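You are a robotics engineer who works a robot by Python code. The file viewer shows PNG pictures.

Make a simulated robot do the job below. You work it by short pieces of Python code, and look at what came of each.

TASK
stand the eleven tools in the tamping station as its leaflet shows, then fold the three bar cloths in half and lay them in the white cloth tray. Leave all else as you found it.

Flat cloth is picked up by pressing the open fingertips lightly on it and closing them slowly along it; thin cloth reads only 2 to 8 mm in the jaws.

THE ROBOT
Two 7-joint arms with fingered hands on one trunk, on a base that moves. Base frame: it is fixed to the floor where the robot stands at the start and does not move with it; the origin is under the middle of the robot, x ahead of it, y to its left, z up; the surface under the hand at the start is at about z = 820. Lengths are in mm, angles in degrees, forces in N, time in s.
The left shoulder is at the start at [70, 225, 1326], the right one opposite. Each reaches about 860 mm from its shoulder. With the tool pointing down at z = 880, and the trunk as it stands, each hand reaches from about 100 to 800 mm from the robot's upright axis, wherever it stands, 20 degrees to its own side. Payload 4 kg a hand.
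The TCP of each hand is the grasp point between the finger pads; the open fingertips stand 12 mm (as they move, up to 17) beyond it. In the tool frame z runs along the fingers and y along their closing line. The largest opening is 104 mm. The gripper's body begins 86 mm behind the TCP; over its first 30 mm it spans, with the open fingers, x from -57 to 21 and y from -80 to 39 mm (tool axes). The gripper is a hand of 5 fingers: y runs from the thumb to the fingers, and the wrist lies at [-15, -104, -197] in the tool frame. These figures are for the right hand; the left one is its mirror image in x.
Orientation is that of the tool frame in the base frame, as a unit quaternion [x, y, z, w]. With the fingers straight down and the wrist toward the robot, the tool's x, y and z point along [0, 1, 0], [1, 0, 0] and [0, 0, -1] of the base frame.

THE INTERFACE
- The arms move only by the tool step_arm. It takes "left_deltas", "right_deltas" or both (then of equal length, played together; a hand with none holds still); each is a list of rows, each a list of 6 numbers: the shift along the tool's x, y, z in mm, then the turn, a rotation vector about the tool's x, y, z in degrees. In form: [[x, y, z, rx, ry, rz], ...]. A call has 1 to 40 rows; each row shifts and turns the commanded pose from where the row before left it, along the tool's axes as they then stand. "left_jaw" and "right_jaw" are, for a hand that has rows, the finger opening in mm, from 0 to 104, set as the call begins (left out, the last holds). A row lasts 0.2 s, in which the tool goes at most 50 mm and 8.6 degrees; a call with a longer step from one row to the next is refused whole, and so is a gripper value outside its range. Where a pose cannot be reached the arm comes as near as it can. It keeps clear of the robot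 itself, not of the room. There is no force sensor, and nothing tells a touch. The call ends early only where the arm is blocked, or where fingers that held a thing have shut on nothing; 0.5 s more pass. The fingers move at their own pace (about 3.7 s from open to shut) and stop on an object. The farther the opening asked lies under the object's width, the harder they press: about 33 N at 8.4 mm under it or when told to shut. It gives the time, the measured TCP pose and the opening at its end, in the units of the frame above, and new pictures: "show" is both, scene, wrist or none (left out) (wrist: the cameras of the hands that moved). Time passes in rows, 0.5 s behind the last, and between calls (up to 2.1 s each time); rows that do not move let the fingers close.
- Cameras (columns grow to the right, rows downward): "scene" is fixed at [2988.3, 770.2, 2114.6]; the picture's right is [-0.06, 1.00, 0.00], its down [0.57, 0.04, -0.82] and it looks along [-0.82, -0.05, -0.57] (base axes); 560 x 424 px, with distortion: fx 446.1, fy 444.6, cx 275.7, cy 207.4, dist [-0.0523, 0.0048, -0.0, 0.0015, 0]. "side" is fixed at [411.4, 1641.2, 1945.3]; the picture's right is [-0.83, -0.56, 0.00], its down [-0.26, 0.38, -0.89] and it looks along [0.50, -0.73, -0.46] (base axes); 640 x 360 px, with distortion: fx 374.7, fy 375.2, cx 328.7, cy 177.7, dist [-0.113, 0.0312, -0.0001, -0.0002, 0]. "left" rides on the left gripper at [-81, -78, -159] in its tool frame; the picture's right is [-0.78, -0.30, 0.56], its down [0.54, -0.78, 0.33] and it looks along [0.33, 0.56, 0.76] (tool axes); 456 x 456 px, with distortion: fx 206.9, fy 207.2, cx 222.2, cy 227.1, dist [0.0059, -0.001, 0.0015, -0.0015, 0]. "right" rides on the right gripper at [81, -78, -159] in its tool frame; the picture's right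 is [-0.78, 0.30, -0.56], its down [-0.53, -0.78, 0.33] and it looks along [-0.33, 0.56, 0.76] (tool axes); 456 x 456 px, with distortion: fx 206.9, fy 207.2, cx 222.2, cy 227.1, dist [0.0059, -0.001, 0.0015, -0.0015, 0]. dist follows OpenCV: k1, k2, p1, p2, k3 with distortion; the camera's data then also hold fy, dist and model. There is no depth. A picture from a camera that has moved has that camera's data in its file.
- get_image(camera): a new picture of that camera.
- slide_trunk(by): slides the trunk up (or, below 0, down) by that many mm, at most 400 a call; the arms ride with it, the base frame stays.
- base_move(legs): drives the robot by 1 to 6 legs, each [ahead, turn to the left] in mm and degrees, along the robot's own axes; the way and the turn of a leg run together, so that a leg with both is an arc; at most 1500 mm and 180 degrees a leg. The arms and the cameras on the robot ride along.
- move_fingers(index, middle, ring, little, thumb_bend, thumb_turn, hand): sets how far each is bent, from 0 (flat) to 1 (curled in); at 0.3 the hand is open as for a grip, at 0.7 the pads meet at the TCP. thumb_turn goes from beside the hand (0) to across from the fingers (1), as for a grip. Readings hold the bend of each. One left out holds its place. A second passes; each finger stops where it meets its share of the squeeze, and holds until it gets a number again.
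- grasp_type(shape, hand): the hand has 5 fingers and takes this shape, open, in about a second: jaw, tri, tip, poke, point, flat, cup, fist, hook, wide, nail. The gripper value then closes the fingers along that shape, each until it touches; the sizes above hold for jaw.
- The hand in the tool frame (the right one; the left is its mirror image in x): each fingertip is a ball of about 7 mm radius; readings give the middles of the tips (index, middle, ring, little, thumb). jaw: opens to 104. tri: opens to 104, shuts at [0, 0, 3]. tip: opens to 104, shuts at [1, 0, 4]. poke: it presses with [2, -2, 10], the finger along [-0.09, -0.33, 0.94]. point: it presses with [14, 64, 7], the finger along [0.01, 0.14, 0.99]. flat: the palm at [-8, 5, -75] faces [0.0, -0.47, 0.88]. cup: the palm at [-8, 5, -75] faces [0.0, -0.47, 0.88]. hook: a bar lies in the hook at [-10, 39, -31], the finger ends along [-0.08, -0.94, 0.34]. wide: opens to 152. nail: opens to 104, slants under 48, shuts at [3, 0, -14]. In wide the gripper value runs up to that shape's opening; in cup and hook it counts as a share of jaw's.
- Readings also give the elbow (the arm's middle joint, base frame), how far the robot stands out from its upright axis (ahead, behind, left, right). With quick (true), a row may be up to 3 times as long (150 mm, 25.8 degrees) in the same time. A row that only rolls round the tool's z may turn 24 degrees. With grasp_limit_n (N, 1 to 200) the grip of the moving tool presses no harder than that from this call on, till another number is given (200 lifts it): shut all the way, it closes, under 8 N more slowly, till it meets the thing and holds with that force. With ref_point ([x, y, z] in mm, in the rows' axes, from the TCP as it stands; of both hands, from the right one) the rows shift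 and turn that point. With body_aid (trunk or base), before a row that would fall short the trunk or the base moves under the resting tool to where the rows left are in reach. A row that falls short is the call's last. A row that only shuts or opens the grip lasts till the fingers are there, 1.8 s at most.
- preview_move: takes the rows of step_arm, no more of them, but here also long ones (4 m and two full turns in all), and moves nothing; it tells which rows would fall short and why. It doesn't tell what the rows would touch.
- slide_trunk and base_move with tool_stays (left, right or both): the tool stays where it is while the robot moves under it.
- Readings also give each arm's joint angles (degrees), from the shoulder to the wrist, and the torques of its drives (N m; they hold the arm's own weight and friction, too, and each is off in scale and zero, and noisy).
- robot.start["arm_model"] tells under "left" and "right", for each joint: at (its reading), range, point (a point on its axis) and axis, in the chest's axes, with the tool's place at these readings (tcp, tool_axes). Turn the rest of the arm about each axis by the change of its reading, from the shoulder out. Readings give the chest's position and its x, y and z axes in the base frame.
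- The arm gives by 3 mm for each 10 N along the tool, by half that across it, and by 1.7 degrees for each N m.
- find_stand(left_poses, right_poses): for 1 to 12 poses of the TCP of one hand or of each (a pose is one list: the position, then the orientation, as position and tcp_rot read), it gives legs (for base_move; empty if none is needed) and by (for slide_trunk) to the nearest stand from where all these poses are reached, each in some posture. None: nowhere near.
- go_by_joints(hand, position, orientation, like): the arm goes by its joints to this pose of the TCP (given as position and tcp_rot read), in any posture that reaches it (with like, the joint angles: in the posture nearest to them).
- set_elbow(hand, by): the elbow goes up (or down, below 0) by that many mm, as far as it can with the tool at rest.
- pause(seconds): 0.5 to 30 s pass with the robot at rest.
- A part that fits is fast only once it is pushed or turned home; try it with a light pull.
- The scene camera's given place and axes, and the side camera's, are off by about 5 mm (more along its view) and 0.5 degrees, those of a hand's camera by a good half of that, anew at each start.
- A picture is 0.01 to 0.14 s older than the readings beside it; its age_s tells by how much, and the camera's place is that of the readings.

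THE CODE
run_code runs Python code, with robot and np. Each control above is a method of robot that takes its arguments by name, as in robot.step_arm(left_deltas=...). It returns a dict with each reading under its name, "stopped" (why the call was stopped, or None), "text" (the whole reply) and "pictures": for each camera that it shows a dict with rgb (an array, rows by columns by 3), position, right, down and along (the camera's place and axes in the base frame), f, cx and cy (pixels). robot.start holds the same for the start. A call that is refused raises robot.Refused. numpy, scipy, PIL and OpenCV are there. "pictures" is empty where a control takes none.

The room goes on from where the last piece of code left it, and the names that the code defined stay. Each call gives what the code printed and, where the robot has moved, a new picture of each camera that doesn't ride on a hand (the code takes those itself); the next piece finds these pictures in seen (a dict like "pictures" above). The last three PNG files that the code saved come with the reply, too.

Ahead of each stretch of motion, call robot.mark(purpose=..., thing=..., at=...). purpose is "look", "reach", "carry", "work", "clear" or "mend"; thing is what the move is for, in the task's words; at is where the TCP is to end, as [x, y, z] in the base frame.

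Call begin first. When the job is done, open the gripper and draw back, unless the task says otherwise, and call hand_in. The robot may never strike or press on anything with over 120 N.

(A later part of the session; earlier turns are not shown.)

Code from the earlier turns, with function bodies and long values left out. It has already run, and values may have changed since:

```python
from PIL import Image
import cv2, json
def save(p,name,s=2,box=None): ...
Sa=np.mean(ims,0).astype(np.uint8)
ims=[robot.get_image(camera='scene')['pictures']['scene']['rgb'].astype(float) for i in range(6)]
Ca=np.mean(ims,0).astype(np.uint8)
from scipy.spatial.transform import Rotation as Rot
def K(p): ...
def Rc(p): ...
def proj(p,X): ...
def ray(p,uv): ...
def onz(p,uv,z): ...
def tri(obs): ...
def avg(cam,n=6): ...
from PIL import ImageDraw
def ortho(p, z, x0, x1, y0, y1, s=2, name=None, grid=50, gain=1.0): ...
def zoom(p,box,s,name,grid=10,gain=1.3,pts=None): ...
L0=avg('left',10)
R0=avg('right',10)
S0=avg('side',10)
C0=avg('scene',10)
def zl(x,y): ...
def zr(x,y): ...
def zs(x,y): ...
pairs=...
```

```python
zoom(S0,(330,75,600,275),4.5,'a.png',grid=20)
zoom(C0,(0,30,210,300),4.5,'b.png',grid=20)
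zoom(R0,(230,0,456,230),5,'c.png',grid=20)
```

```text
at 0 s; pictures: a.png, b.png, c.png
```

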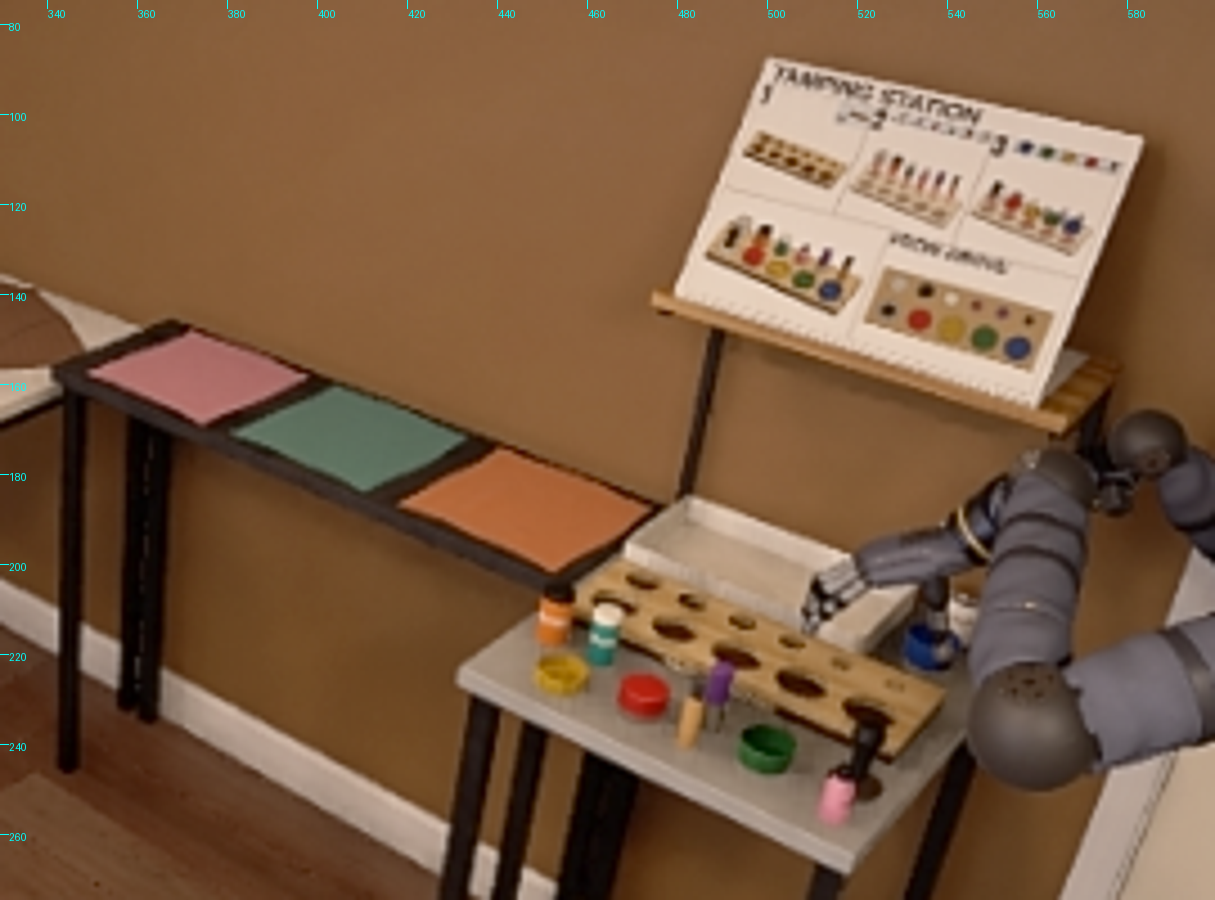

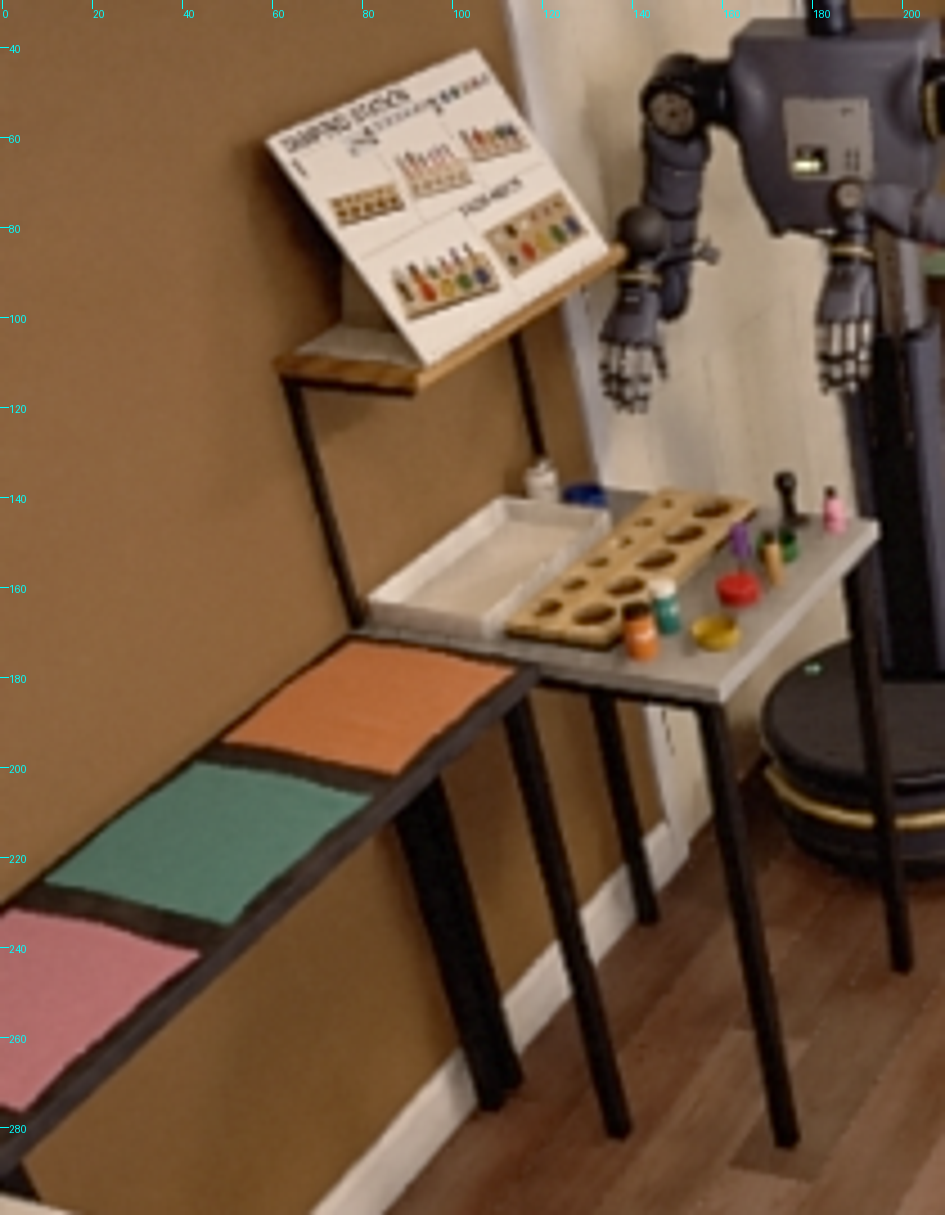

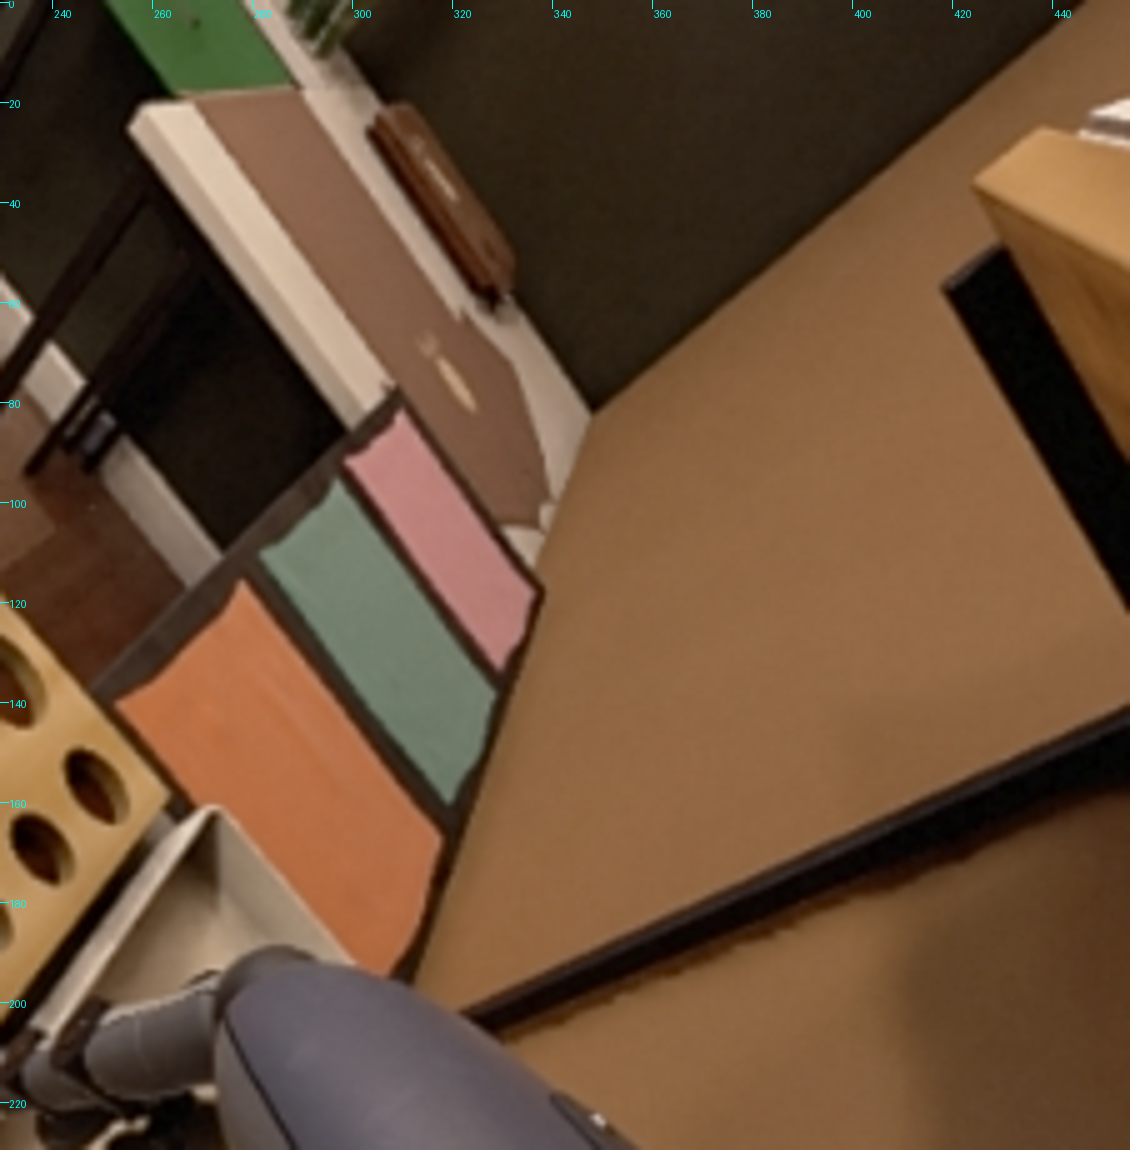

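```python
def s2(x,y): return np.array([330+x/4.5-.5,75+y/4.5-.5])
def c2(x,y): return np.array([x/4.5-.5,30+y/4.5-.5])
def r2(x,y): return np.array([230+x/5-.5,y/5-.5])
TH=np.radians(-12.45); U=np.array([np.cos(TH),np.sin(TH),0]); V=np.array([-np.sin(TH),np.cos(TH),0]); Z=np.array([0,0,1.])
def tf(X): X=np.asarray(X,float); return np.stack([X@U,X@V,X@Z],-1).round(1)
def bf(u,v,z): return u*U+v*V+z*Z
P={'shelfFarFront':[(S0,s2(653,293)),(C0,c2(418,376)),(R0,r2(1038,128))],
'shelfNearFront':[(S0,s2(1062,420)),(C0,c2(622,247))],
'leafTopFar':[(S0,s2(768,58)),(C0,c2(266,140))],
'leafTopNear':[(S0,s2(1143,137)),(C0,c2(476,49))],
'leafBotFar':[(S0,s2(675,291)),(C0,c2(427,365))],
'leafBotNear':[(S0,s2(1038,405)),(C0,c2(608,250))],
'trayFarBack':[(S0,s2(692,495)),(C0,c2(367,599))],
'trayFarFront':[(S0,s2(625,541)),(C0,c2(487,617)),(R0,r2(214,805))],
'trayNearFront':[(S0,s2(858,637)),(C0,c2(610,511)),(R0,zr(880,745))],
'trayNearBack':[(S0,s2(918,587)),(C0,c2(500,495))],
'tabFL':[(S0,s2(457,674)),(C0,c2(722,688)),(L0,zl(38,420))],
'tabNL':[(S0,s2(852,858)),(C0,c2(879,521)),(L0,zl(240,1136))],
'benchNF':[(S0,s2(556,584)),(C0,c2(538,665))],
'benchNB':[(S0,s2(668,506)),(C0,c2(350,633))],
'or_NF':[(S0,s2(555,570)),(C0,c2(515,665)),(R0,r2(116,704))],
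'or_NB':[(S0,s2(654,510)),(C0,c2(352,642))],
'or_FF':[(S0,s2(398,503)),(C0,c2(393,774)),(R0,r2(242,578))],
'or_FB':[(S0,s2(500,447)),(C0,c2(220,741)),(R0,r2(443,838))],
'gr_NF':[(S0,s2(365,491)),(C0,c2(373,796)),(R0,r2(259,554))],
'gr_NB':[(S0,s2(468,437)),(C0,c2(204,762)),(R0,r2(448,806))],
'gr_FF':[(S0,s2(232,434)),(C0,c2(229,925)),(R0,r2(338,477))],
'gr_FB':[(S0,s2(335,385)),(C0,c2(43,882)),(R0,r2(497,693))],
'pk_NF':[(S0,s2(204,425)),(C0,c2(203,955)),(R0,r2(345,461))],
'pk_NB':[(S0,s2(310,377)),(C0,c2(10,908)),(R0,r2(501,672))],
'pk_FF':[(S0,s2(87,373)),(C0,c2(22,1111)),(R0,r2(401,409))],
'pk_FB':[(S0,s2(190,330)),(R0,r2(537,595))],
'blue':[(S0,zs(1005,332)),(C0,c2(584,491))],
'white':[(S0,zs(1080,250)),(C0,c2(541,463))],
}
for k,o in P.items():
    X,e=tri(o); print(k,X,tf(X),e)
for k,X in dict(stFL=(836,-180,841),stFR=(798,-326,845),stNL=(422,-89,838)).items(): print(k,tf(X))
```

```text
shelfFarFront [ 819.8 -352.7 1191.9] [ 876.6 -167.7 1191.9] [[-1.6, 0.8], [0.1, -2.7], [-5.1, 7.8]]
shelfNearFront [ 348.1 -264.4 1181.3] [ 396.9 -183.1 1181.3] [[-1.2, 2.2], [-0.8, -1.8]]
leafTopFar [ 759.3 -506.9 1452.9] [ 850.7 -331.3 1452.9] [[-0.8, 2.1], [-0.9, -2.2]]
leafTopNear [ 346.6 -417.1 1452.5] [ 428.4 -332.6 1452.5] [[-1.3, 2.7], [-0.8, -2.4]]
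leafBotFar [ 791.4 -360.4 1191. ] [ 850.5 -181.3 1191. ] [[-1.0, 2.1], [-1.1, -2.2]]
leafBotNear [ 374.6 -274.7 1186.9] [ 425.  -187.5 1186.9] [[-1.2, 2.3], [-0.9, -1.9]]
trayFarBack [ 751.5 -543.4  839.8] [ 851.  -368.6  839.8] [[-1.0, 1.8], [-1.2, -1.9]]
trayFarFront [ 799.7 -353.6  849. ] [ 857.1 -172.9  849. ] [[-2.2, 1.0], [-0.6, -2.4], [-1.2, 2.7]]
trayNearFront [ 495.  -288.   846.8] [ 545.4 -174.5  846.8] [[-2.4, 1.0], [-0.2, -1.7], [0.0, 3.8]]
trayNearBack [ 441.1 -475.7  836.8] [ 533.3 -369.4  836.8] [[-0.7, 1.2], [-0.7, -1.1]]
tabFL [896.  -16.4 806.5] [878.5 177.2 806.5] [[-2.1, -0.3], [0.0, -1.6], [2.8, 2.1]]
tabNL [425.8  83.3 805.5] [397.8 173.1 805.5] [[-2.7, 1.0], [0.3, -1.6], [4.8, 1.1]]
benchNF [ 851.9 -277.1  802.6] [891.6 -86.9 802.6] [[-0.8, 1.3], [-0.9, -1.2]]
benchNB [ 783.  -561.9  804.6] [ 885.7 -379.9  804.6] [[-1.0, 1.7], [-1.2, -1.8]]
or_NF [ 867.6 -293.4  815.2] [910.5 -99.5 815.2] [[-1.9, 0.5], [0.1, -1.8], [-0.0, 2.8]]
or_NB [ 798.7 -552.9  798.9] [ 899.1 -367.7  798.9] [[-0.9, 1.5], [-1.0, -1.6]]
or_FF [1113.  -352.   812.8] [1162.7 -103.8  812.8] [[-2.1, 0.3], [0.1, -2.3], [-0.5, 3.0]]
or_FB [1053.3 -600.1  811.5] [1157.9 -358.9  811.5] [[-2.1, 0.5], [-0.2, -2.4], [-0.8, 2.4]]
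gr_NF [1162.6 -357.2  814.2] [1212.3  -98.2  814.2] [[-1.7, 0.3], [-0.3, -2.2], [-0.9, 2.3]]
gr_NB [1100.5 -600.1  812.5] [1204.  -348.7  812.5] [[-1.7, 0.8], [-0.9, -2.5], [-1.2, 1.6]]
gr_FF [1404.  -414.6  813.1] [1460.4 -102.2  813.1] [[-1.8, 0.1], [-0.5, -2.7], [-1.3, 2.5]]
gr_FB [1346.3 -661.2  813.5] [1457.2 -355.4  813.5] [[-1.6, 0.3], [-0.5, -2.5], [-1.2, 1.8]]
pk_NF [1453.7 -419.7  811.7] [1510.   -96.4  811.7] [[-1.7, 0.2], [-0.6, -2.7], [-1.2, 2.3]]
pk_NB [1394.6 -669.6  813.1] [1506.2 -353.2  813.1] [[-1.7, 0.1], [-0.1, -2.3], [-0.9, 2.0]]
pk_FF [1697.7 -478.9  813.6] [1761.  -101.6  813.6] [[-1.5, 0.1], [-0.6, -2.6], [-1.0, 1.9]]
pk_FB [1627.1 -718.5  825.2] [1743.7 -350.8  825.2] [[0.1, -0.4], [-0.6, 0.2]]
blue [ 410.2 -361.8  831.6] [ 478.6 -264.9  831.6] [[-0.9, 1.4], [-0.7, -1.2]]
white [ 383.  -430.7  862.9] [ 466.8 -338.   862.9] [[-0.9, 1.5], [-0.8, -1.3]]
stFL [855.1   4.5 841. ]
stFR [ 849.5 -146.3  845. ]
stNL [431.3   4.1 838. ]
at 0 s; pictures: none, as the robot has not moved
```

```python
from scipy.optimize import least_squares
def adj(p,d):
    q=dict(p); R=Rot.from_rotvec(np.radians(d[3:6])).as_matrix()
    q['position']=p['position']+d[:3]
    for k in('right','down','along'): q[k]=R@p[k]
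    return q
PP=dict(P)
for k,(a,b) in pairs.items(): PP[k]=[(L0,zl(*a)),(R0,zr(*b))]
PP['tabFL']=[(S0,s2(457,674)),(C0,c2(722,688)),(L0,zl(38,420)),(R0,zr(717,62))]
PP['stNL'].append((S0,zs(930,563))); PP['stNR']=[(R0,zr(686,920)),(S0,zs(1035,437))]
PP['red'].append((S0,zs(433,431)));PP['red'].append((C0,c2(738,581)))
PP['teal'].append((S0,zs(362,272)));PP['teal'].append((C0,c2(663,584)))
PP['green'].append((S0,zs(681,537)));PP['yellow'].append((S0,zs(268,394)));PP['yellow'].append((C0,c2(716,626)))
PP['purple'].append((S0,zs(594,386)))
cams=[L0,R0,S0,C0]; idx={id(c):i for i,c in enumerate(cams)}; keys=list(PP)
X0=np.array([tri(PP[k])[0] for k in keys])
sig=np.array([[3]*3+[.3]*3]*2+[[6]*3+[.5]*3]*2)
def res(x):
    d=x[:24].reshape(4,6); X=x[24:].reshape(-1,3); cs=[adj(c,dd) for c,dd in zip(cams,d)]
    r=[(d/sig).ravel()]
    for k,Xk in zip(keys,X):
        for p,uv in PP[k]: r.append((proj(cs[idx[id(p)]],Xk)-uv)/.5)
        if k[:3] in('or_','gr_','pk_'): r.append([(Xk[2]-X[keys.index('tabFL')][2]-2)/3])
    r.append([(X[keys.index('tabFL')][2]-X[keys.index('tabNL')][2])/1])
    return np.concatenate(r)
sol=least_squares(res,np.r_[np.zeros(24),X0.ravel()],loss='soft_l1')
D=sol.x[:24].reshape(4,6); print(D.round(2)); W=dict(zip(keys,sol.x[24:].reshape(-1,3)))
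for k in keys: print(k,W[k].round(1),tf(W[k]))
L0c,R0c,S0c,C0c=[adj(c,dd) for c,dd in zip(cams,D)]
# leaflet
def rect(p,name):
    a,b,c,d=[W[k] for k in('leafTopFar','leafTopNear','leafBotFar','leafBotNear')]
    s=np.linspace(0,1,1260)[None,:,None];t=np.linspace(0,1,900)[:,None,None]
    X=(a*(1-s)+b*s)*(1-t)+(c*(1-s)+d*s)*t
    uv=proj(p,X).astype(np.float32); im=cv2.remap(p['rgb'],uv[...,0],uv[...,1],cv2.INTER_LANCZOS4); Image.fromarray(im).save(name)
rect(S0c,'a.png')
# floor: wall line, legs
for n,uv in dict(wall1=s2(160,695),wall2=s2(450,893),benchlegF=s2(68,770)).items(): print(n,tf(onz(S0c,uv,0)))
for n,uv in dict(legNF=c2(903,968),legFF=c2(787,1142),legNB=c2(648,920),legbench=c2(620,1134),wall=c2(400,1205),wall2=c2(685,858)).items(): print(n,tf(onz(C0c,uv,0)))
ortho(C0c,0,-1200,2400,-1000,1800,0.33,'b.png',grid=200,gain=1.5);
```

```text
[[-1.41  0.13 -1.17  0.04  0.12  0.05]
 [ 0.79  0.55  0.84  0.08  0.26 -0.04]
 [ 0.44 -3.91 -2.45  0.11 -0.22  0.19]
 [ 1.67  0.62  4.13 -0.15  0.27 -0.2 ]]
shelfFarFront [ 820.3 -347.4 1197.6] [ 875.9 -162.4 1197.6]
shelfNearFront [ 356.1 -248.2 1194.6] [ 401.2 -165.6 1194.6]
leafTopFar [ 763.7 -492.6 1462.7] [ 851.9 -316.4 1462.7]
leafTopNear [ 354.2 -401.  1463.4] [ 432.3 -315.2 1463.4]
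leafBotFar [ 795.2 -346.1 1202.7] [ 851.1 -166.5 1202.7]
leafBotNear [ 382.3 -258.7 1200.2] [ 429.1 -170.2 1200.2]
trayFarBack [ 757.  -526.   855.3] [ 852.6 -350.4  855.3]
trayFarFront [ 798.  -347.9  856. ] [ 854.3 -167.7  856. ]
trayNearFront [ 494.6 -279.8  856.9] [ 543.3 -166.6  856.9]
trayNearBack [ 450.2 -457.4  853.1] [ 538.2 -349.6  853.1]
tabFL [894.7 -13.3 815.6] [876.5 179.9 815.6]
tabNL [426.8  88.1 815.6] [397.8 178.  815.6]
benchNF [ 856.  -262.6  817.8] [892.5 -71.8 817.8]
benchNB [ 788.5 -544.4  820.6] [ 887.3 -361.6  820.6]
or_NF [ 866.  -287.2  820.6] [907.6 -93.7 820.6]
or_NB [ 804.5 -534.9  816.1] [ 900.9 -348.8  816.1]
or_FF [1111.4 -345.8  818.5] [1159.8  -98.1  818.5]
or_FB [1051.7 -592.7  817.6] [1154.8 -352.   817.6]
gr_NF [1160.3 -352.1  819.2] [1208.9  -93.7  819.2]
gr_NB [1097.5 -593.7  817.8] [1199.7 -343.2  817.8]
gr_FF [1402.1 -409.5  818. ] [1457.4  -97.6  818. ]
gr_FB [1343.6 -655.3  818.3] [1453.3 -350.2  818.3]
pk_NF [1451.3 -414.8  816.6] [1506.6  -92.1  816.6]
pk_NB [1392.4 -664.   817.9] [1502.8 -348.2  817.9]
pk_FF [1695.  -474.6  817.4] [1757.4  -98.   817.4]
pk_FB [1644.8 -727.   816.9] [1762.9 -355.3  816.9]
blue [ 419.1 -344.   848.2] [ 483.4 -245.6  848.2]
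white [ 392.3 -412.2  879.4] [ 472.  -318.   879.4]
stFL [ 832.5 -179.4  840.6] [851.6   4.3 840.6]
stFR [ 794.3 -323.9  846.9] [ 845.5 -145.1  846.9]
stNL [420.2 -88.3 838. ] [429.4   4.4 838. ]
orange [ 815.6 -131.6  889.8] [824.8  47.3 889.8]
teal [ 756.5 -118.9  886.3] [764.4  47.  886.3]
yellow [781.6 -46.5 839.2] [773.2 123.1 839.2]
red [684.6 -41.5 851.9] [677.4 107.  851.9]
purple [610.2 -54.5 899.8] [607.6  78.3 899.8]
brush [626.7  -7.2 905.1] [613.6 128.1 905.1]
green [541.9 -26.3 844.4] [534.8  91.2 844.4]
tamper [448.2 -31.3 898.8] [444.4  66.1 898.8]
pink [458.7  34.4 885. ] [440.5 132.4 885. ]
stNR [ 387.6 -235.4  846. ] [ 429.2 -146.3  846. ]
wall1 [1831.5 -404.4    0. ]
wall2 [1104.1 -331.7    0. ]
benchlegF [1788.4 -103.8   -0. ]
legNF [428.3 142.9   0. ]
legFF [855.6 142.1   0. ]
legNB [ 429.1 -334.5    0. ]
legbench [ 910.7 -109.1    0. ]
wall [1132.9 -343.8    0. ]
wall2 [ 248.8 -362.     0. ]
at 0 s; pictures: a.png, b.png
```

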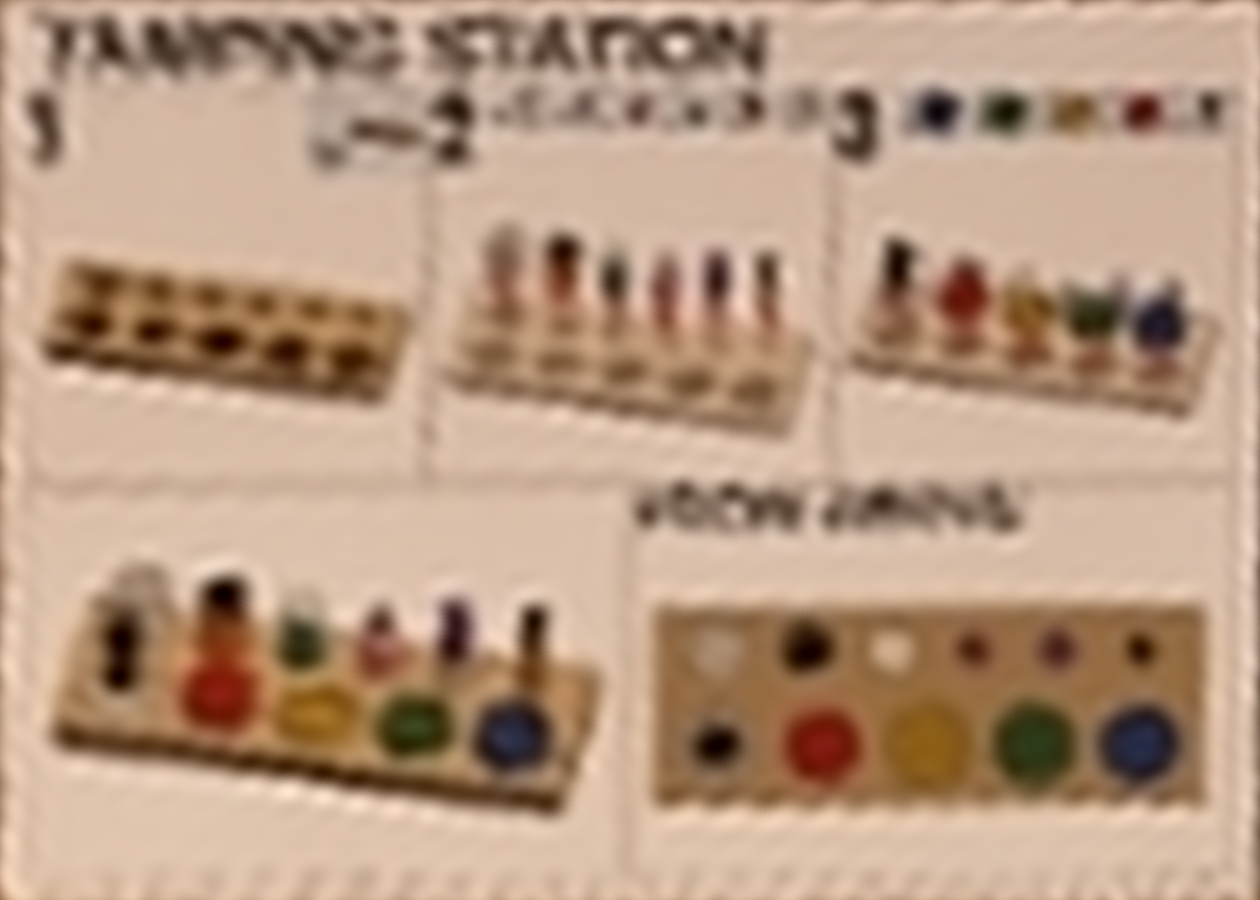

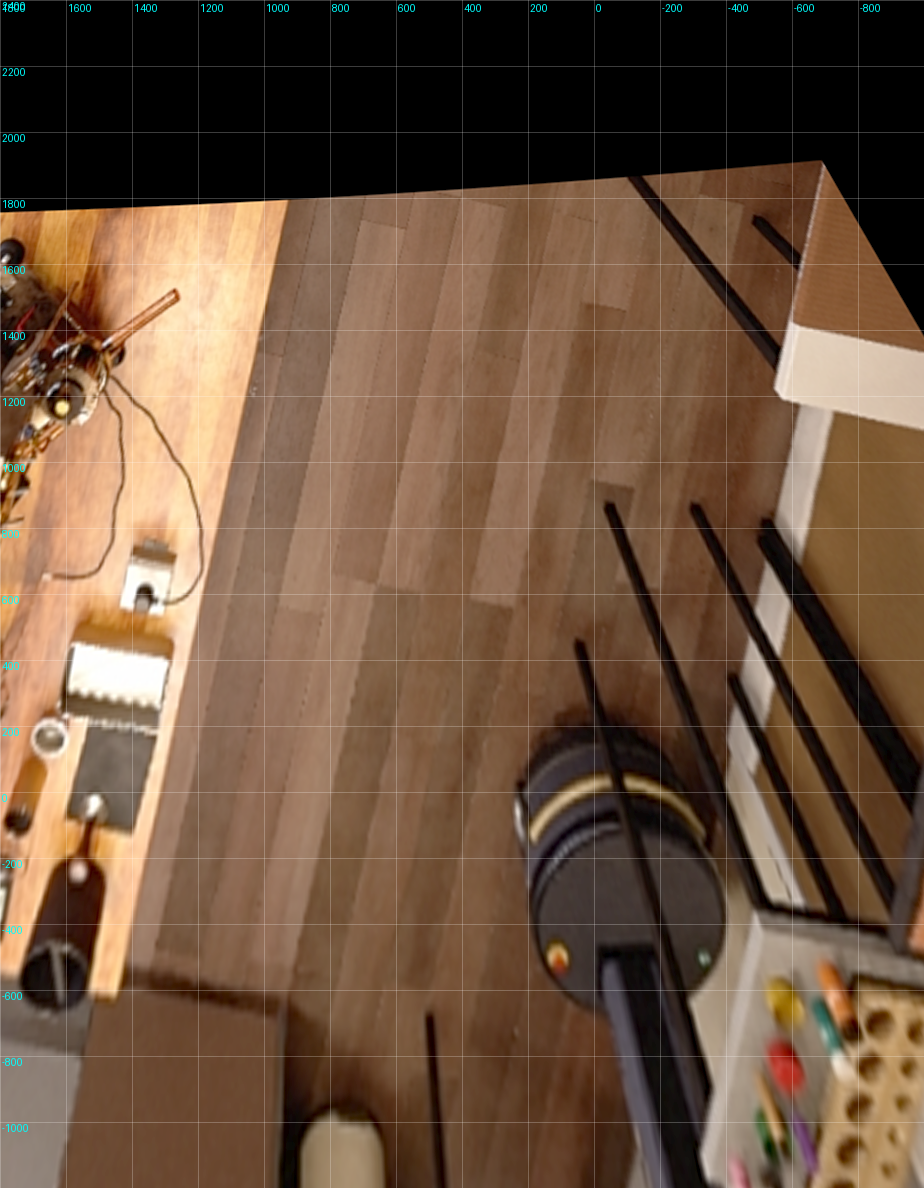

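```python
from scipy.ndimage import map_coordinates, gaussian_filter1d
def circ(c,r,n=72,a=None):
    if a is None: a=np.arange(n)*2*np.pi/n
    return np.asarray(c,float)+r*(np.cos(a)[:,None]*U+np.sin(a)[:,None]*V)
def samp(p,uv):
    im=p['rgb'].astype(float)
    return np.stack([map_coordinates(im[...,k],[uv[...,1],uv[...,0]],order=3,mode='nearest') for k in range(3)],-1)
def edges(p,uv,nrm,w=2.5,thr=6,sign=0):
    t=np.arange(-w-1,w+1.01,.1); S=samp(p,uv[:,None]+t[None,:,None]*nrm[:,None])
    G=gaussian_filter1d(S,3,axis=1,order=1)*10
    g=np.linalg.norm(G,axis=2)/np.sqrt(3)
    if sign: g=g*(np.sign(G.sum(2))==sign)
    g2=g.copy(); g2[:,:10]=0; g2[:,-10:]=0; i=g2.argmax(1); m=g2.max(1)
    ok=(m>thr)&(i>10)&(i<len(t)-11)&(uv.min(1)>3)&(uv.max(1)<452)
    return uv+t[i][:,None]*nrm, ok, m
def cedges(p,c,r,w=2.5,thr=6,sign=0,n=72,a=None):
    if a is None: a=np.arange(n)*2*np.pi/n
    uv=proj(p,circ(c,r,a=a)); tg=proj(p,circ(c,r,a=a+.01))-uv; nr=np.c_[tg[:,1],-tg[:,0]]; nr/=np.linalg.norm(nr,axis=1)[:,None]
    out=proj(p,circ(c,r+.5,a=a))-uv; nr*=np.sign((nr*out).sum(1))[:,None]
    e,ok,m=edges(p,uv,nr,w,thr,sign); return e[ok],m[ok]
def cres(p,e,c,r):
    X=onz(p,e,c[2]); d=X-c; rr=np.linalg.norm(d[:,:2],axis=1); Y=c+d*(r/rr)[:,None]
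    n=d/rr[:,None]; tg=proj(p,Y+.3*np.cross(Z,n))-proj(p,Y); nr=np.c_[tg[:,1],-tg[:,0]]; nr/=np.linalg.norm(nr,axis=1)[:,None]
    return ((e-proj(p,Y))*nr).sum(1)
def fitc(ps,c,r,fz=True,fr=True,ws=(3,2,1.5),thr=8,sign=0):
    c=np.array(c,float)
    for w in ws:
        E=[cedges(p,c,r,w,thr,sign)[0] for p in ps]
        def f(x):
            cc=np.array([x[0],x[1],x[2] if fz else c[2]]); rr=x[3] if fr else r
            return np.concatenate([cres(p,e,cc,rr) for p,e in zip(ps,E) if len(e)>2])
        s=least_squares(f,np.r_[c,r],loss='cauchy',f_scale=.25)
        c=np.array([s.x[0],s.x[1],s.x[2] if fz else c[2]]); r=s.x[3] if fr else r
    return c,r,E,np.median(np.abs(s.fun))
H0={'tamper':(776,-213,29),'red':(697,-196,28.5),'yellow':(617,-179,30),'green':(538,-161,30),'blue':(459,-144,30),
'white':(761,-285,22.5),'orange':(693,-270,19.5),'teal':(629,-256,16.5),'pink':(567,-243,15),'purple':(504,-229,13.5),'brush':(442,-215,11)}
pl=[];pr=[]
for k,(x,y,r) in H0.items():
    ps=[R0c] if k in('purple','brush') else [L0c,R0c]
    c,r,E,m=fitc(ps,(x-1,y,844),r,fz=len(ps)>1,sign=1)
    print(k,tf(c),round(2*r,1),round(m,2),[len(e) for e in E])
    pl.append(proj(L0c,circ(c,r,24)));pr.append(proj(R0c,circ(c,r,24)))
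zoom(L0,(300,40,456,280),5,'a.png',pts=pl);zoom(R0,(80,105,275,290),6,'b.png',pts=pr)
```

```text
tamper [800.7 -41.2 843.4] 59.2 0.1 [71, 70]
red [720.  -41.3 843.6] 57.4 0.1 [72, 69]
yellow [638.8 -41.5 844.1] 61.5 0.09 [69, 69]
green [557.9 -41.6 844.4] 61.7 0.09 [69, 70]
blue [477.  -41.6 844.9] 61.8 0.1 [49, 70]
white [ 801.9 -114.3  842.8] 45.4 0.09 [72, 72]
orange [ 732.6 -114.2  843.4] 39.4 0.1 [72, 72]
teal [ 668.  -114.3  843.3] 33.6 0.1 [72, 70]
pink [ 603.7 -114.3  844. ] 30.7 0.1 [46, 72]
code8:24: RuntimeWarning: invalid value encountered in divide
  n=d/rr[:,None]; tg=proj(p,Y+.3*np.cross(Z,n))-proj(p,Y); nr=np.c_[tg[:,1],-tg[:,0]]; nr/=np.linalg.norm(nr,axis=1)[:,None]
purple [ 541.2 -114.3  844. ] 27.6 0.1 [71]
brush [ 477.5 -114.3  844. ] 22.9 0.1 [72]
at 0 s; pictures: a.png, b.png
```

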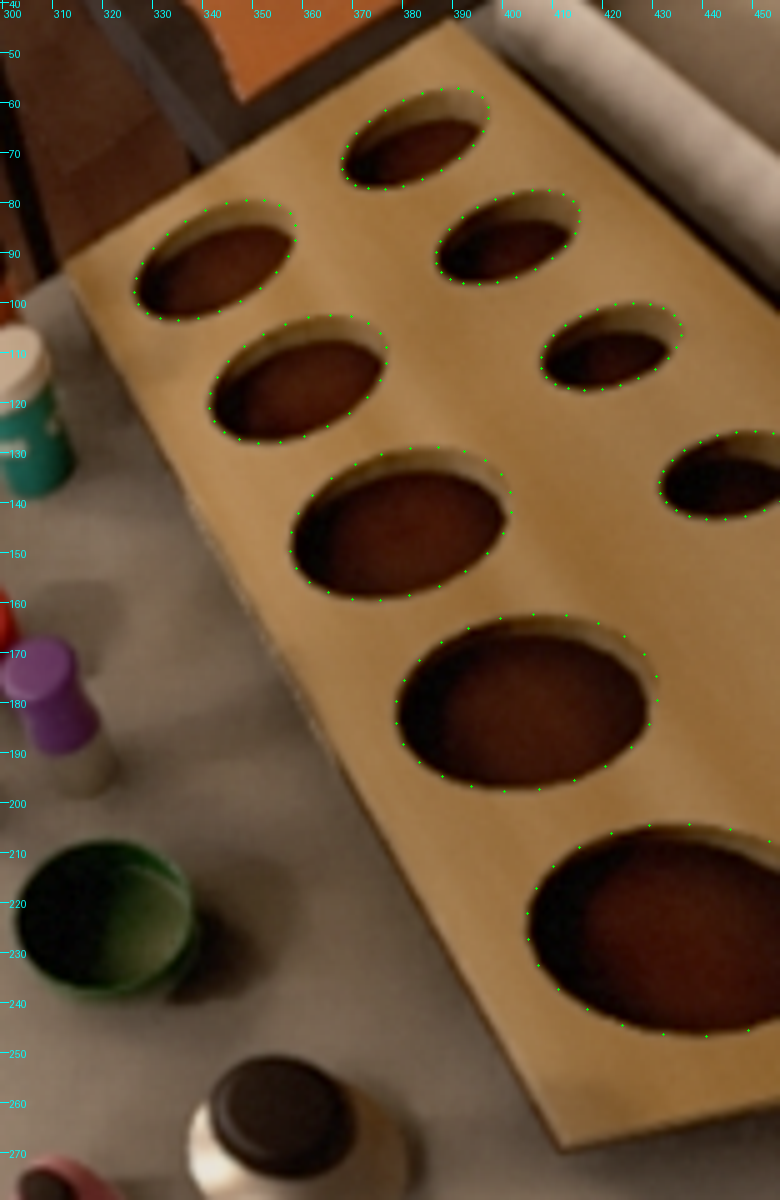

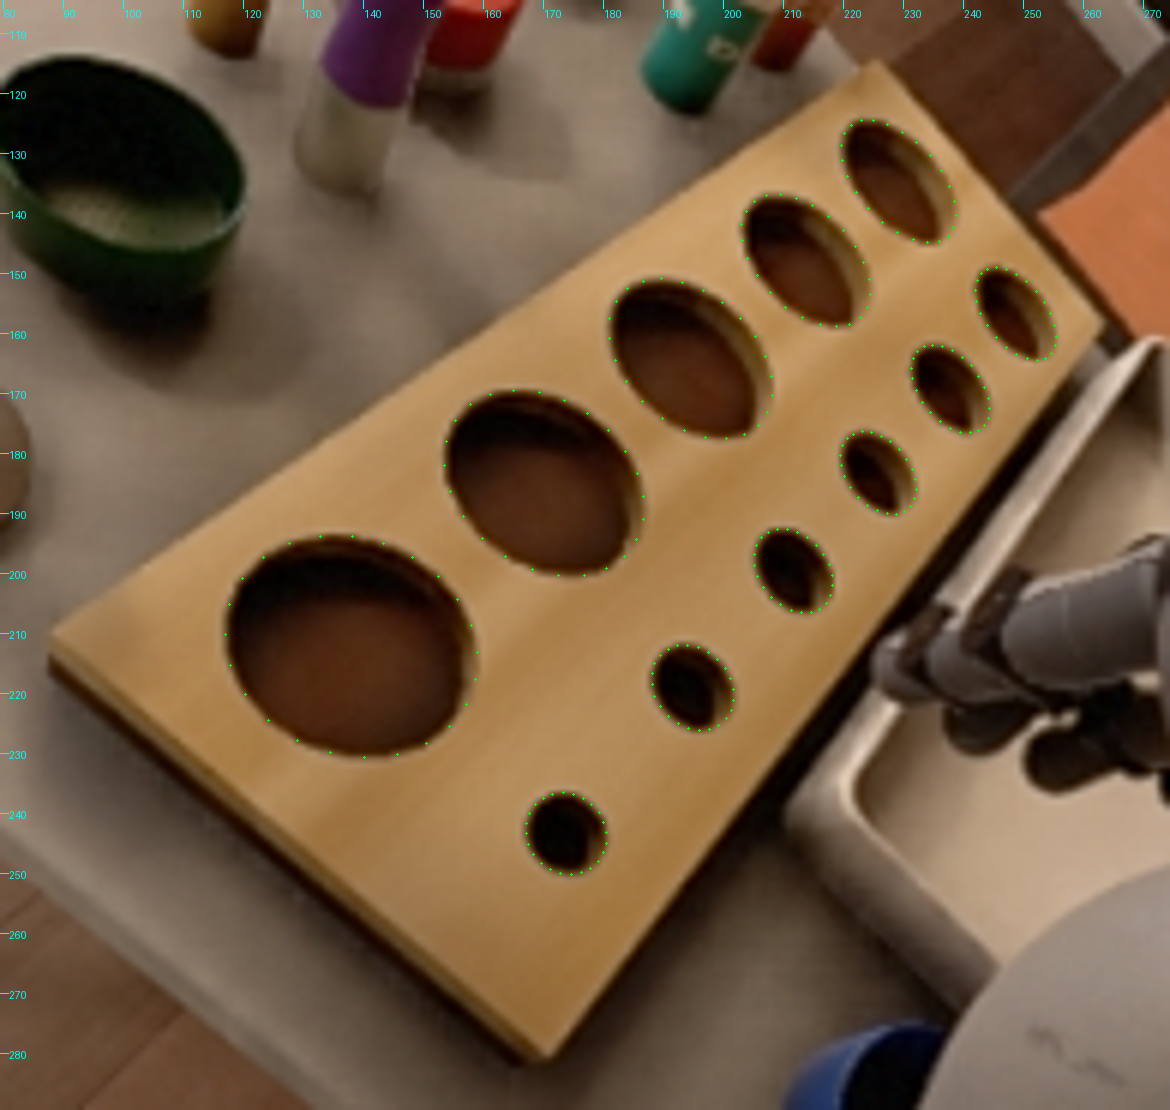

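```python
T0={'orange':(824.8,47.3,890,17),'teal':(764.4,47,886,15),'yellow':(773.2,123.1,839,29),'red':(677.4,107,852,27),'purple':(607.6,78.3,899.8,12),'brush':(613.6,128.1,905,9.5),'green':(534.8,91.2,844.4,29)}
pl=[];pr=[]
for k,(u,v,z,r) in T0.items():
    c,r,E,m=fitc([L0c,R0c],bf(u,v,z),r,ws=(2,1.5,1.2),thr=4)
    print(k,tf(c),round(2*r,1),round(m,2),[len(e) for e in E])
    pl.append(proj(L0c,circ(c,r,24)));pr.append(proj(R0c,circ(c,r,24)))
for k,(u,v,z,r) in {'tamperbase':(444.4,66,826,28)}.items():
    c,r,E,m=fitc([L0c,R0c],bf(u,v,z),r,ws=(3,2,1.5,1.2),thr=4)
    print(k,tf(c),round(2*r,1),round(m,2),[len(e) for e in E])
    pl.append(proj(L0c,circ(c,r,24)));pr.append(proj(R0c,circ(c,r,24)))
zoom(R0,(0,55,240,200),5,'b.png',pts=pr,gain=1.6);zoom(L0,(250,75,390,300),5,'a.png',pts=pl,gain=1.6)
r=robot.preview_move(right_deltas=[[0,0,-50,0,0,0],[100,0,0,0,0,30]]); print(r)
```

```text
orange [832.1  46.4 886.7] 36.7 0.2 [62, 69]
teal [768.1  47.9 885.4] 32.5 0.19 [71, 70]
yellow [774.8 123.1 839.6] 57.4 0.19 [69, 72]
red [679.6 107.6 852.9] 53.5 0.21 [70, 66]
purple [609.5  80.3 897.5] 23.1 0.25 [72, 65]
brush [613.4 128.1 906. ] 21.5 0.21 [64, 67]
green [536.8  92.  845.6] 58.3 0.12 [70, 72]
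tamperbase [444.7  66.3 824.3] 58.5 0.1 [57, 58]
{'stopped': None, 'text': 'right hand would fall short: row 1, 2 (row 1: joint 4 at its end (1 is at the shoulder); short by 38.0 mm and 0.0 degrees; another posture of the arm reaches the last pose; with body_aid the robot looks for a place from which the rows are in reach)\nright fingertips at the last pose, as now bent (base frame): [[430.0, -153.0, 1043.0], [422.0, -169.0, 1042.0], [414.0, -183.0, 1046.0], [405.0, -195.0, 1065.0], [326.0, -100.0, 1043.0]]', 'right hand would fall short': 'row 1, 2 (row 1: joint 4 at its end (1 is at the shoulder); short by 38.0 mm and 0.0 degrees; another posture of the arm reaches the last pose; with body_aid the robot looks for a place from which the rows are in reach)', 'right fingertips at the last pose, as now bent (base frame)': [[430.0, -153.0, 1043.0], [422.0, -169.0, 1042.0], [414.0, -183.0, 1046.0], [405.0, -195.0, 1065.0], [326.0, -100.0, 1043.0]], 'pictures': {}}
at 0 s; pictures: scene, side, b.png, a.png
```

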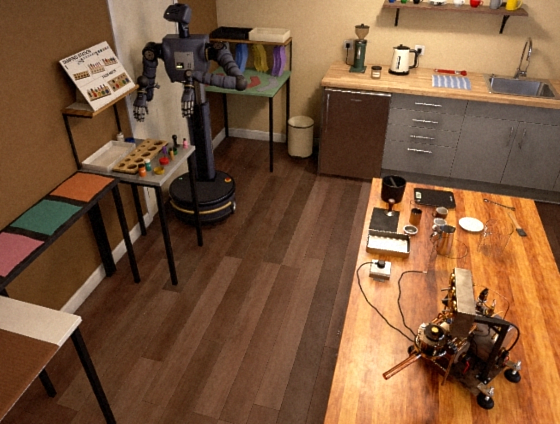

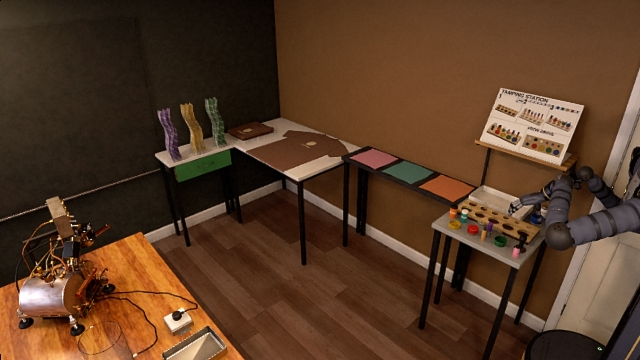

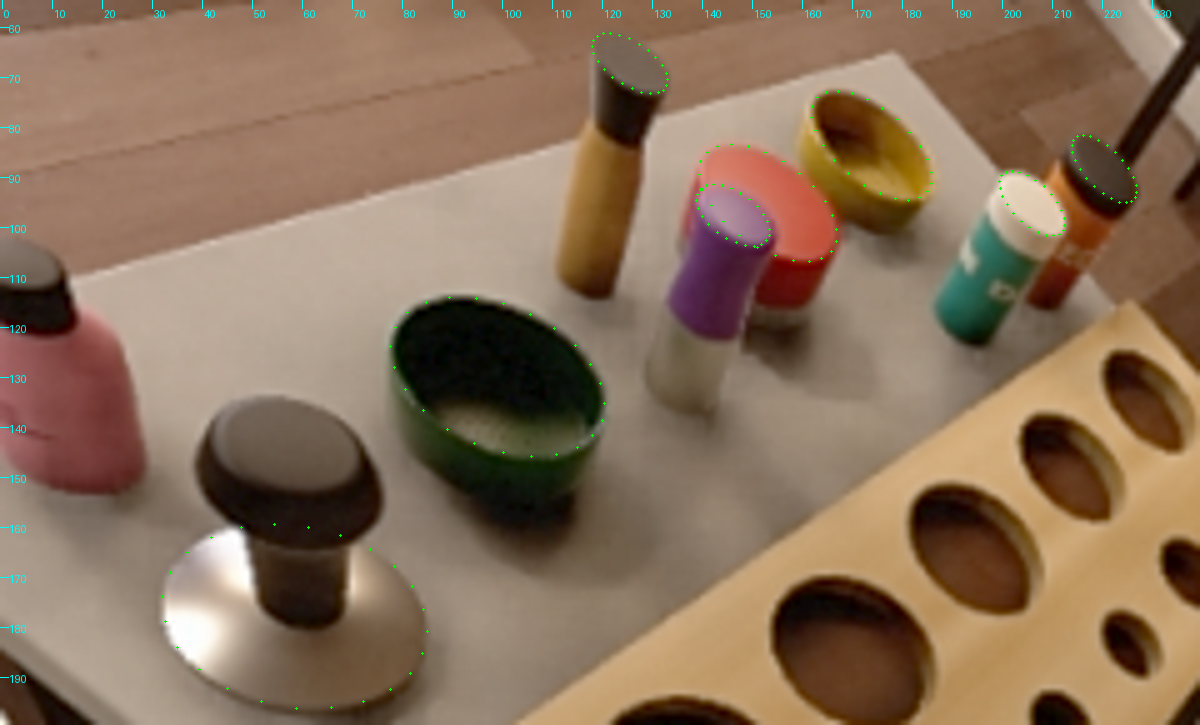

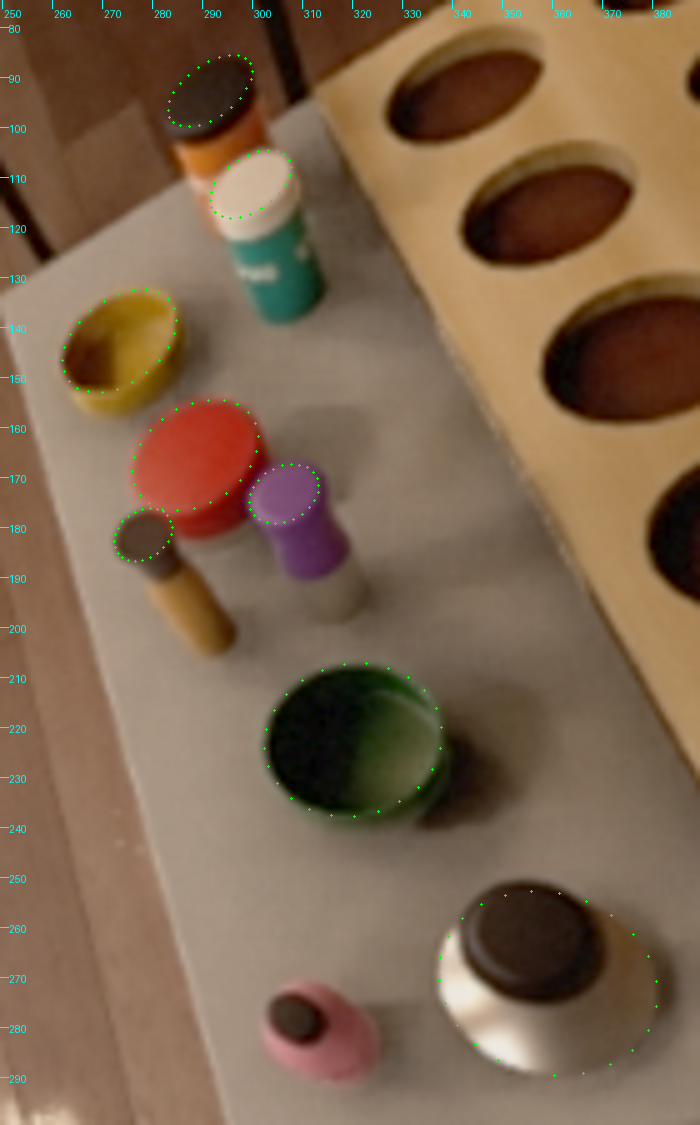

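```python
AM=robot.start['arm_model']; ST=dict(robot.start)
def fk(h,q):
    m=AM[h]; R=np.eye(3); t=np.zeros(3); pts=[];ax=[]
    for i in range(7):
        p=R@np.array(m['point'][i])+t; a=R@np.array(m['axis'][i]); a/=np.linalg.norm(a); pts.append(p);ax.append(a)
        Ri=Rot.from_rotvec(a*np.radians(q[i]-m['at'][i])).as_matrix(); R=Ri@R; t=Ri@(t-p)+p
    T=np.array(m['tool_axes']).T; u_,s_,v_=np.linalg.svd(T); T=u_@v_
    return R@np.array(m['tcp'])+t, R@T, np.array(pts), np.array(ax)
def Rz(d): return Rot.from_euler('z',d,degrees=True).as_matrix()
RT=np.array([U,V,Z])   # base -> table
def seg(a,b,r,n=6): return [(*(a+(b-a)*t),r) for t in np.linspace(0,1,n)]
def handsph(h,gap=104,gap2=None):
    # spheres in tool frame (right hand, mirrored for left); gap2 = ring/little opening
    if gap2 is None: gap2=gap
    A=np.array; S=[]
    for x,zt,g in((6,3,gap),(-11,4,gap),(-28,0,gap2),(-43,-19,gap2)):
        yt=g/2+7; k=g/104
        tip=A([x,yt,zt]); dip=A([x*1.05,yt+13*(1-k)+3*k,zt-22]); pip=A([x*1.1,38+23*k,-46+zt/2]); mcp=A([x*1.1+2,27,-88])
        S+=seg(tip,dip,8,3)+seg(dip,pip,10,3)+seg(pip,mcp,12,4)
    yt=-(gap/2+7); k=gap/104
    S+=seg(A([0,yt,2]),A([0,yt-14*(1-k)-2*k,-28]),9,3)+seg(A([0,yt-14*(1-k)-2*k,-28]),A([0,-32-22*k,-62]),12,3)+seg(A([0,-32-22*k,-62]),A([-3,-50,-105]),20,3)
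    for x in(0,-36): S+=seg(A([x,15,-95]),A([x/2-6,-60,-145]),23,5)
    S+=seg(A([-15,-60,-140]),A([-15,-104,-197]),42,3)+[(81,-78,-159,26)]+seg(A([20,-70,-160]),A([81,-78,-159]),14,3)
    S=np.array(S,float)
    if h=='left': S[:,0]*=-1
    return S
def box_d(P,lo,hi):
    d=np.maximum(np.array(lo)-P,P-np.array(hi)); return np.linalg.norm(np.maximum(d,0),axis=1)+np.minimum(d.max(1),0)
BOX={'shelf':((398,-375,1175),(880,-163,1200)),'brk1':((405,-370,1155),(428,-185,1175)),'brk2':((850,-370,1155),(873,-185,1175)),'leaf':((425,-375,1200),(855,-240,1465)),'leaf2':((425,-375,1200),(855,-180,1290)),
'post1':((405,-370,820),(428,-345,1175)),'post2':((850,-370,820),(873,-345,1175)),'wall':((-1000,-500,0),(3000,-370,2500)),'table':((398,-362,795),(878,179,820)),'bench':((885,-365,795),(1800,-72,820)),
'leg1':((410,125,0),(445,162,800)),'leg2':((838,125,0),(873,162,800)),'station':((429,-148,820),(849,4,844)),
'trayF':((540,-170,820),(856,-164,857)),'trayB':((540,-353,820),(856,-347,857)),'trayN':((538,-353,820),(544,-164,857)),'trayFar':((851,-353,820),(857,-164,857)),'desk':((1820,-370,0),(2500,330,800))}
TOOL={'orange':[830,46.5,888,18.3],'teal':[767,47.7,886,16],'yellow':[774.8,123.1,841,29],'red':[679.6,107.6,853,27],'purple':[609.5,80,899,12.5],'brush':[613.4,128.1,906,10.7],'green':[536.8,92,846,29.2],'tamper':[444.7,66.3,899,17],'pink':[440.5,132.4,885,14],'white':[472,-318,885,21],'blue':[483,-246,850,29]}
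def clear(S,skip=()):
    out={}
    for k,(lo,hi) in BOX.items():
        if k not in skip: out[k]=(box_d(S[:,:3],lo,hi)-S[:,3]).min()
    for k,(u,v,z,r) in TOOL.items():
        if k in skip: continue
        d=np.c_[np.hypot(S[:,0]-u,S[:,1]-v)-r,S[:,2]-z]; out[k]=(np.linalg.norm(np.maximum(d,0),axis=1)+np.minimum(d.max(1),0)-S[:,3]).min()
    return out
def worst(o,n=4): return [(k,round(float(v))) for k,v in sorted(o.items(),key=lambda t:t[1])[:n]]
def armsph(h,q,stand,gap=104,gap2=None):
    # stand: (u,v,heading in table frame,chest z)
    p,R,pts,ax=fk(h,q); H=handsph(h,gap,gap2); H[:,:3]=H[:,:3]@R.T+p
    S=np.r_[np.array(seg(pts[1],pts[3],58,8)+seg(pts[3],pts[5],48,8)),H]
    S[:,:3]=S[:,:3]@Rz(stand[2]).T+[stand[0],stand[1],stand[3]]; return S
def drive(st,legs,n=15):
    u,v,hd,z=st; out=[]
    for a,t in legs:
        for i in range(n):
            m=np.radians(hd+t/n/2); u+=a/n*np.cos(m); v+=a/n*np.sin(m); hd+=t/n; out.append((u,v,hd,z))
    return out
def chkdrive(st,legs):
    path=drive(st,legs); o={}
    for s in path:
        for nm,S in (('L',armsph('left',ST['left_joint angles'],s)),('R',armsph('right',ST['right_joint angles'],s)),('B',np.array([[s[0],s[1],150,270]]))):
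            for k,d in clear(S).items(): o[nm+k]=min(o.get(nm+k,1e9),d)
    print([np.round(path[15*i+14][:3]).tolist() for i in range(len(legs))],worst(o,8))
st0=(0,0,12.45,1326)
print(worst(clear(armsph('right',ST['right_joint angles'],st0))))
chkdrive(st0,[[0,62],[230,0]])
chkdrive(st0,[[-60,58],[300,0],[480,-70.45],[0.1,0],[190,-90]])
chkdrive(st0,[[-50,58],[300,0],[480,-70.45],[110,0],[160,-90]])
```

```text
[('wall', 6), ('brk1', 8), ('shelf', 11), ('leaf2', 49)]
[[0.0, 0.0, 74.0], [62.0, 222.0, 74.0]] [('Rshelf', 7), ('Rbrk1', 13), ('Rwall', 14), ('Rleaf2', 45), ('Rtamper', 77), ('Rleaf', 78), ('Rpink', 80), ('Bleg1', 83)]
[[-43.0, -38.0, 70.0], [57.0, 245.0, 70.0], [425.0, 504.0, -0.0], [425.0, 504.0, -0.0], [546.0, 383.0, -90.0]] [('Bleg1', -26), ('Bbrush', -17), ('Bpink', -12), ('Bgreen', -8), ('Bred', 9), ('Rshelf', 10), ('Rwall', 12), ('Rbrk1', 14)]
[[-36.0, -32.0, 70.0], [64.0, 251.0, 70.0], [432.0, 511.0, -0.0], [542.0, 511.0, -0.0], [644.0, 409.0, -90.0]] [('Bbrush', 2), ('Bred', 6), ('Rshelf', 9), ('Rwall', 13), ('Rbrk1', 14), ('Byellow', 15), ('Bgreen', 35), ('Bleg2', 44)]
at 0 s; pictures: none, as the robot has not moved
```

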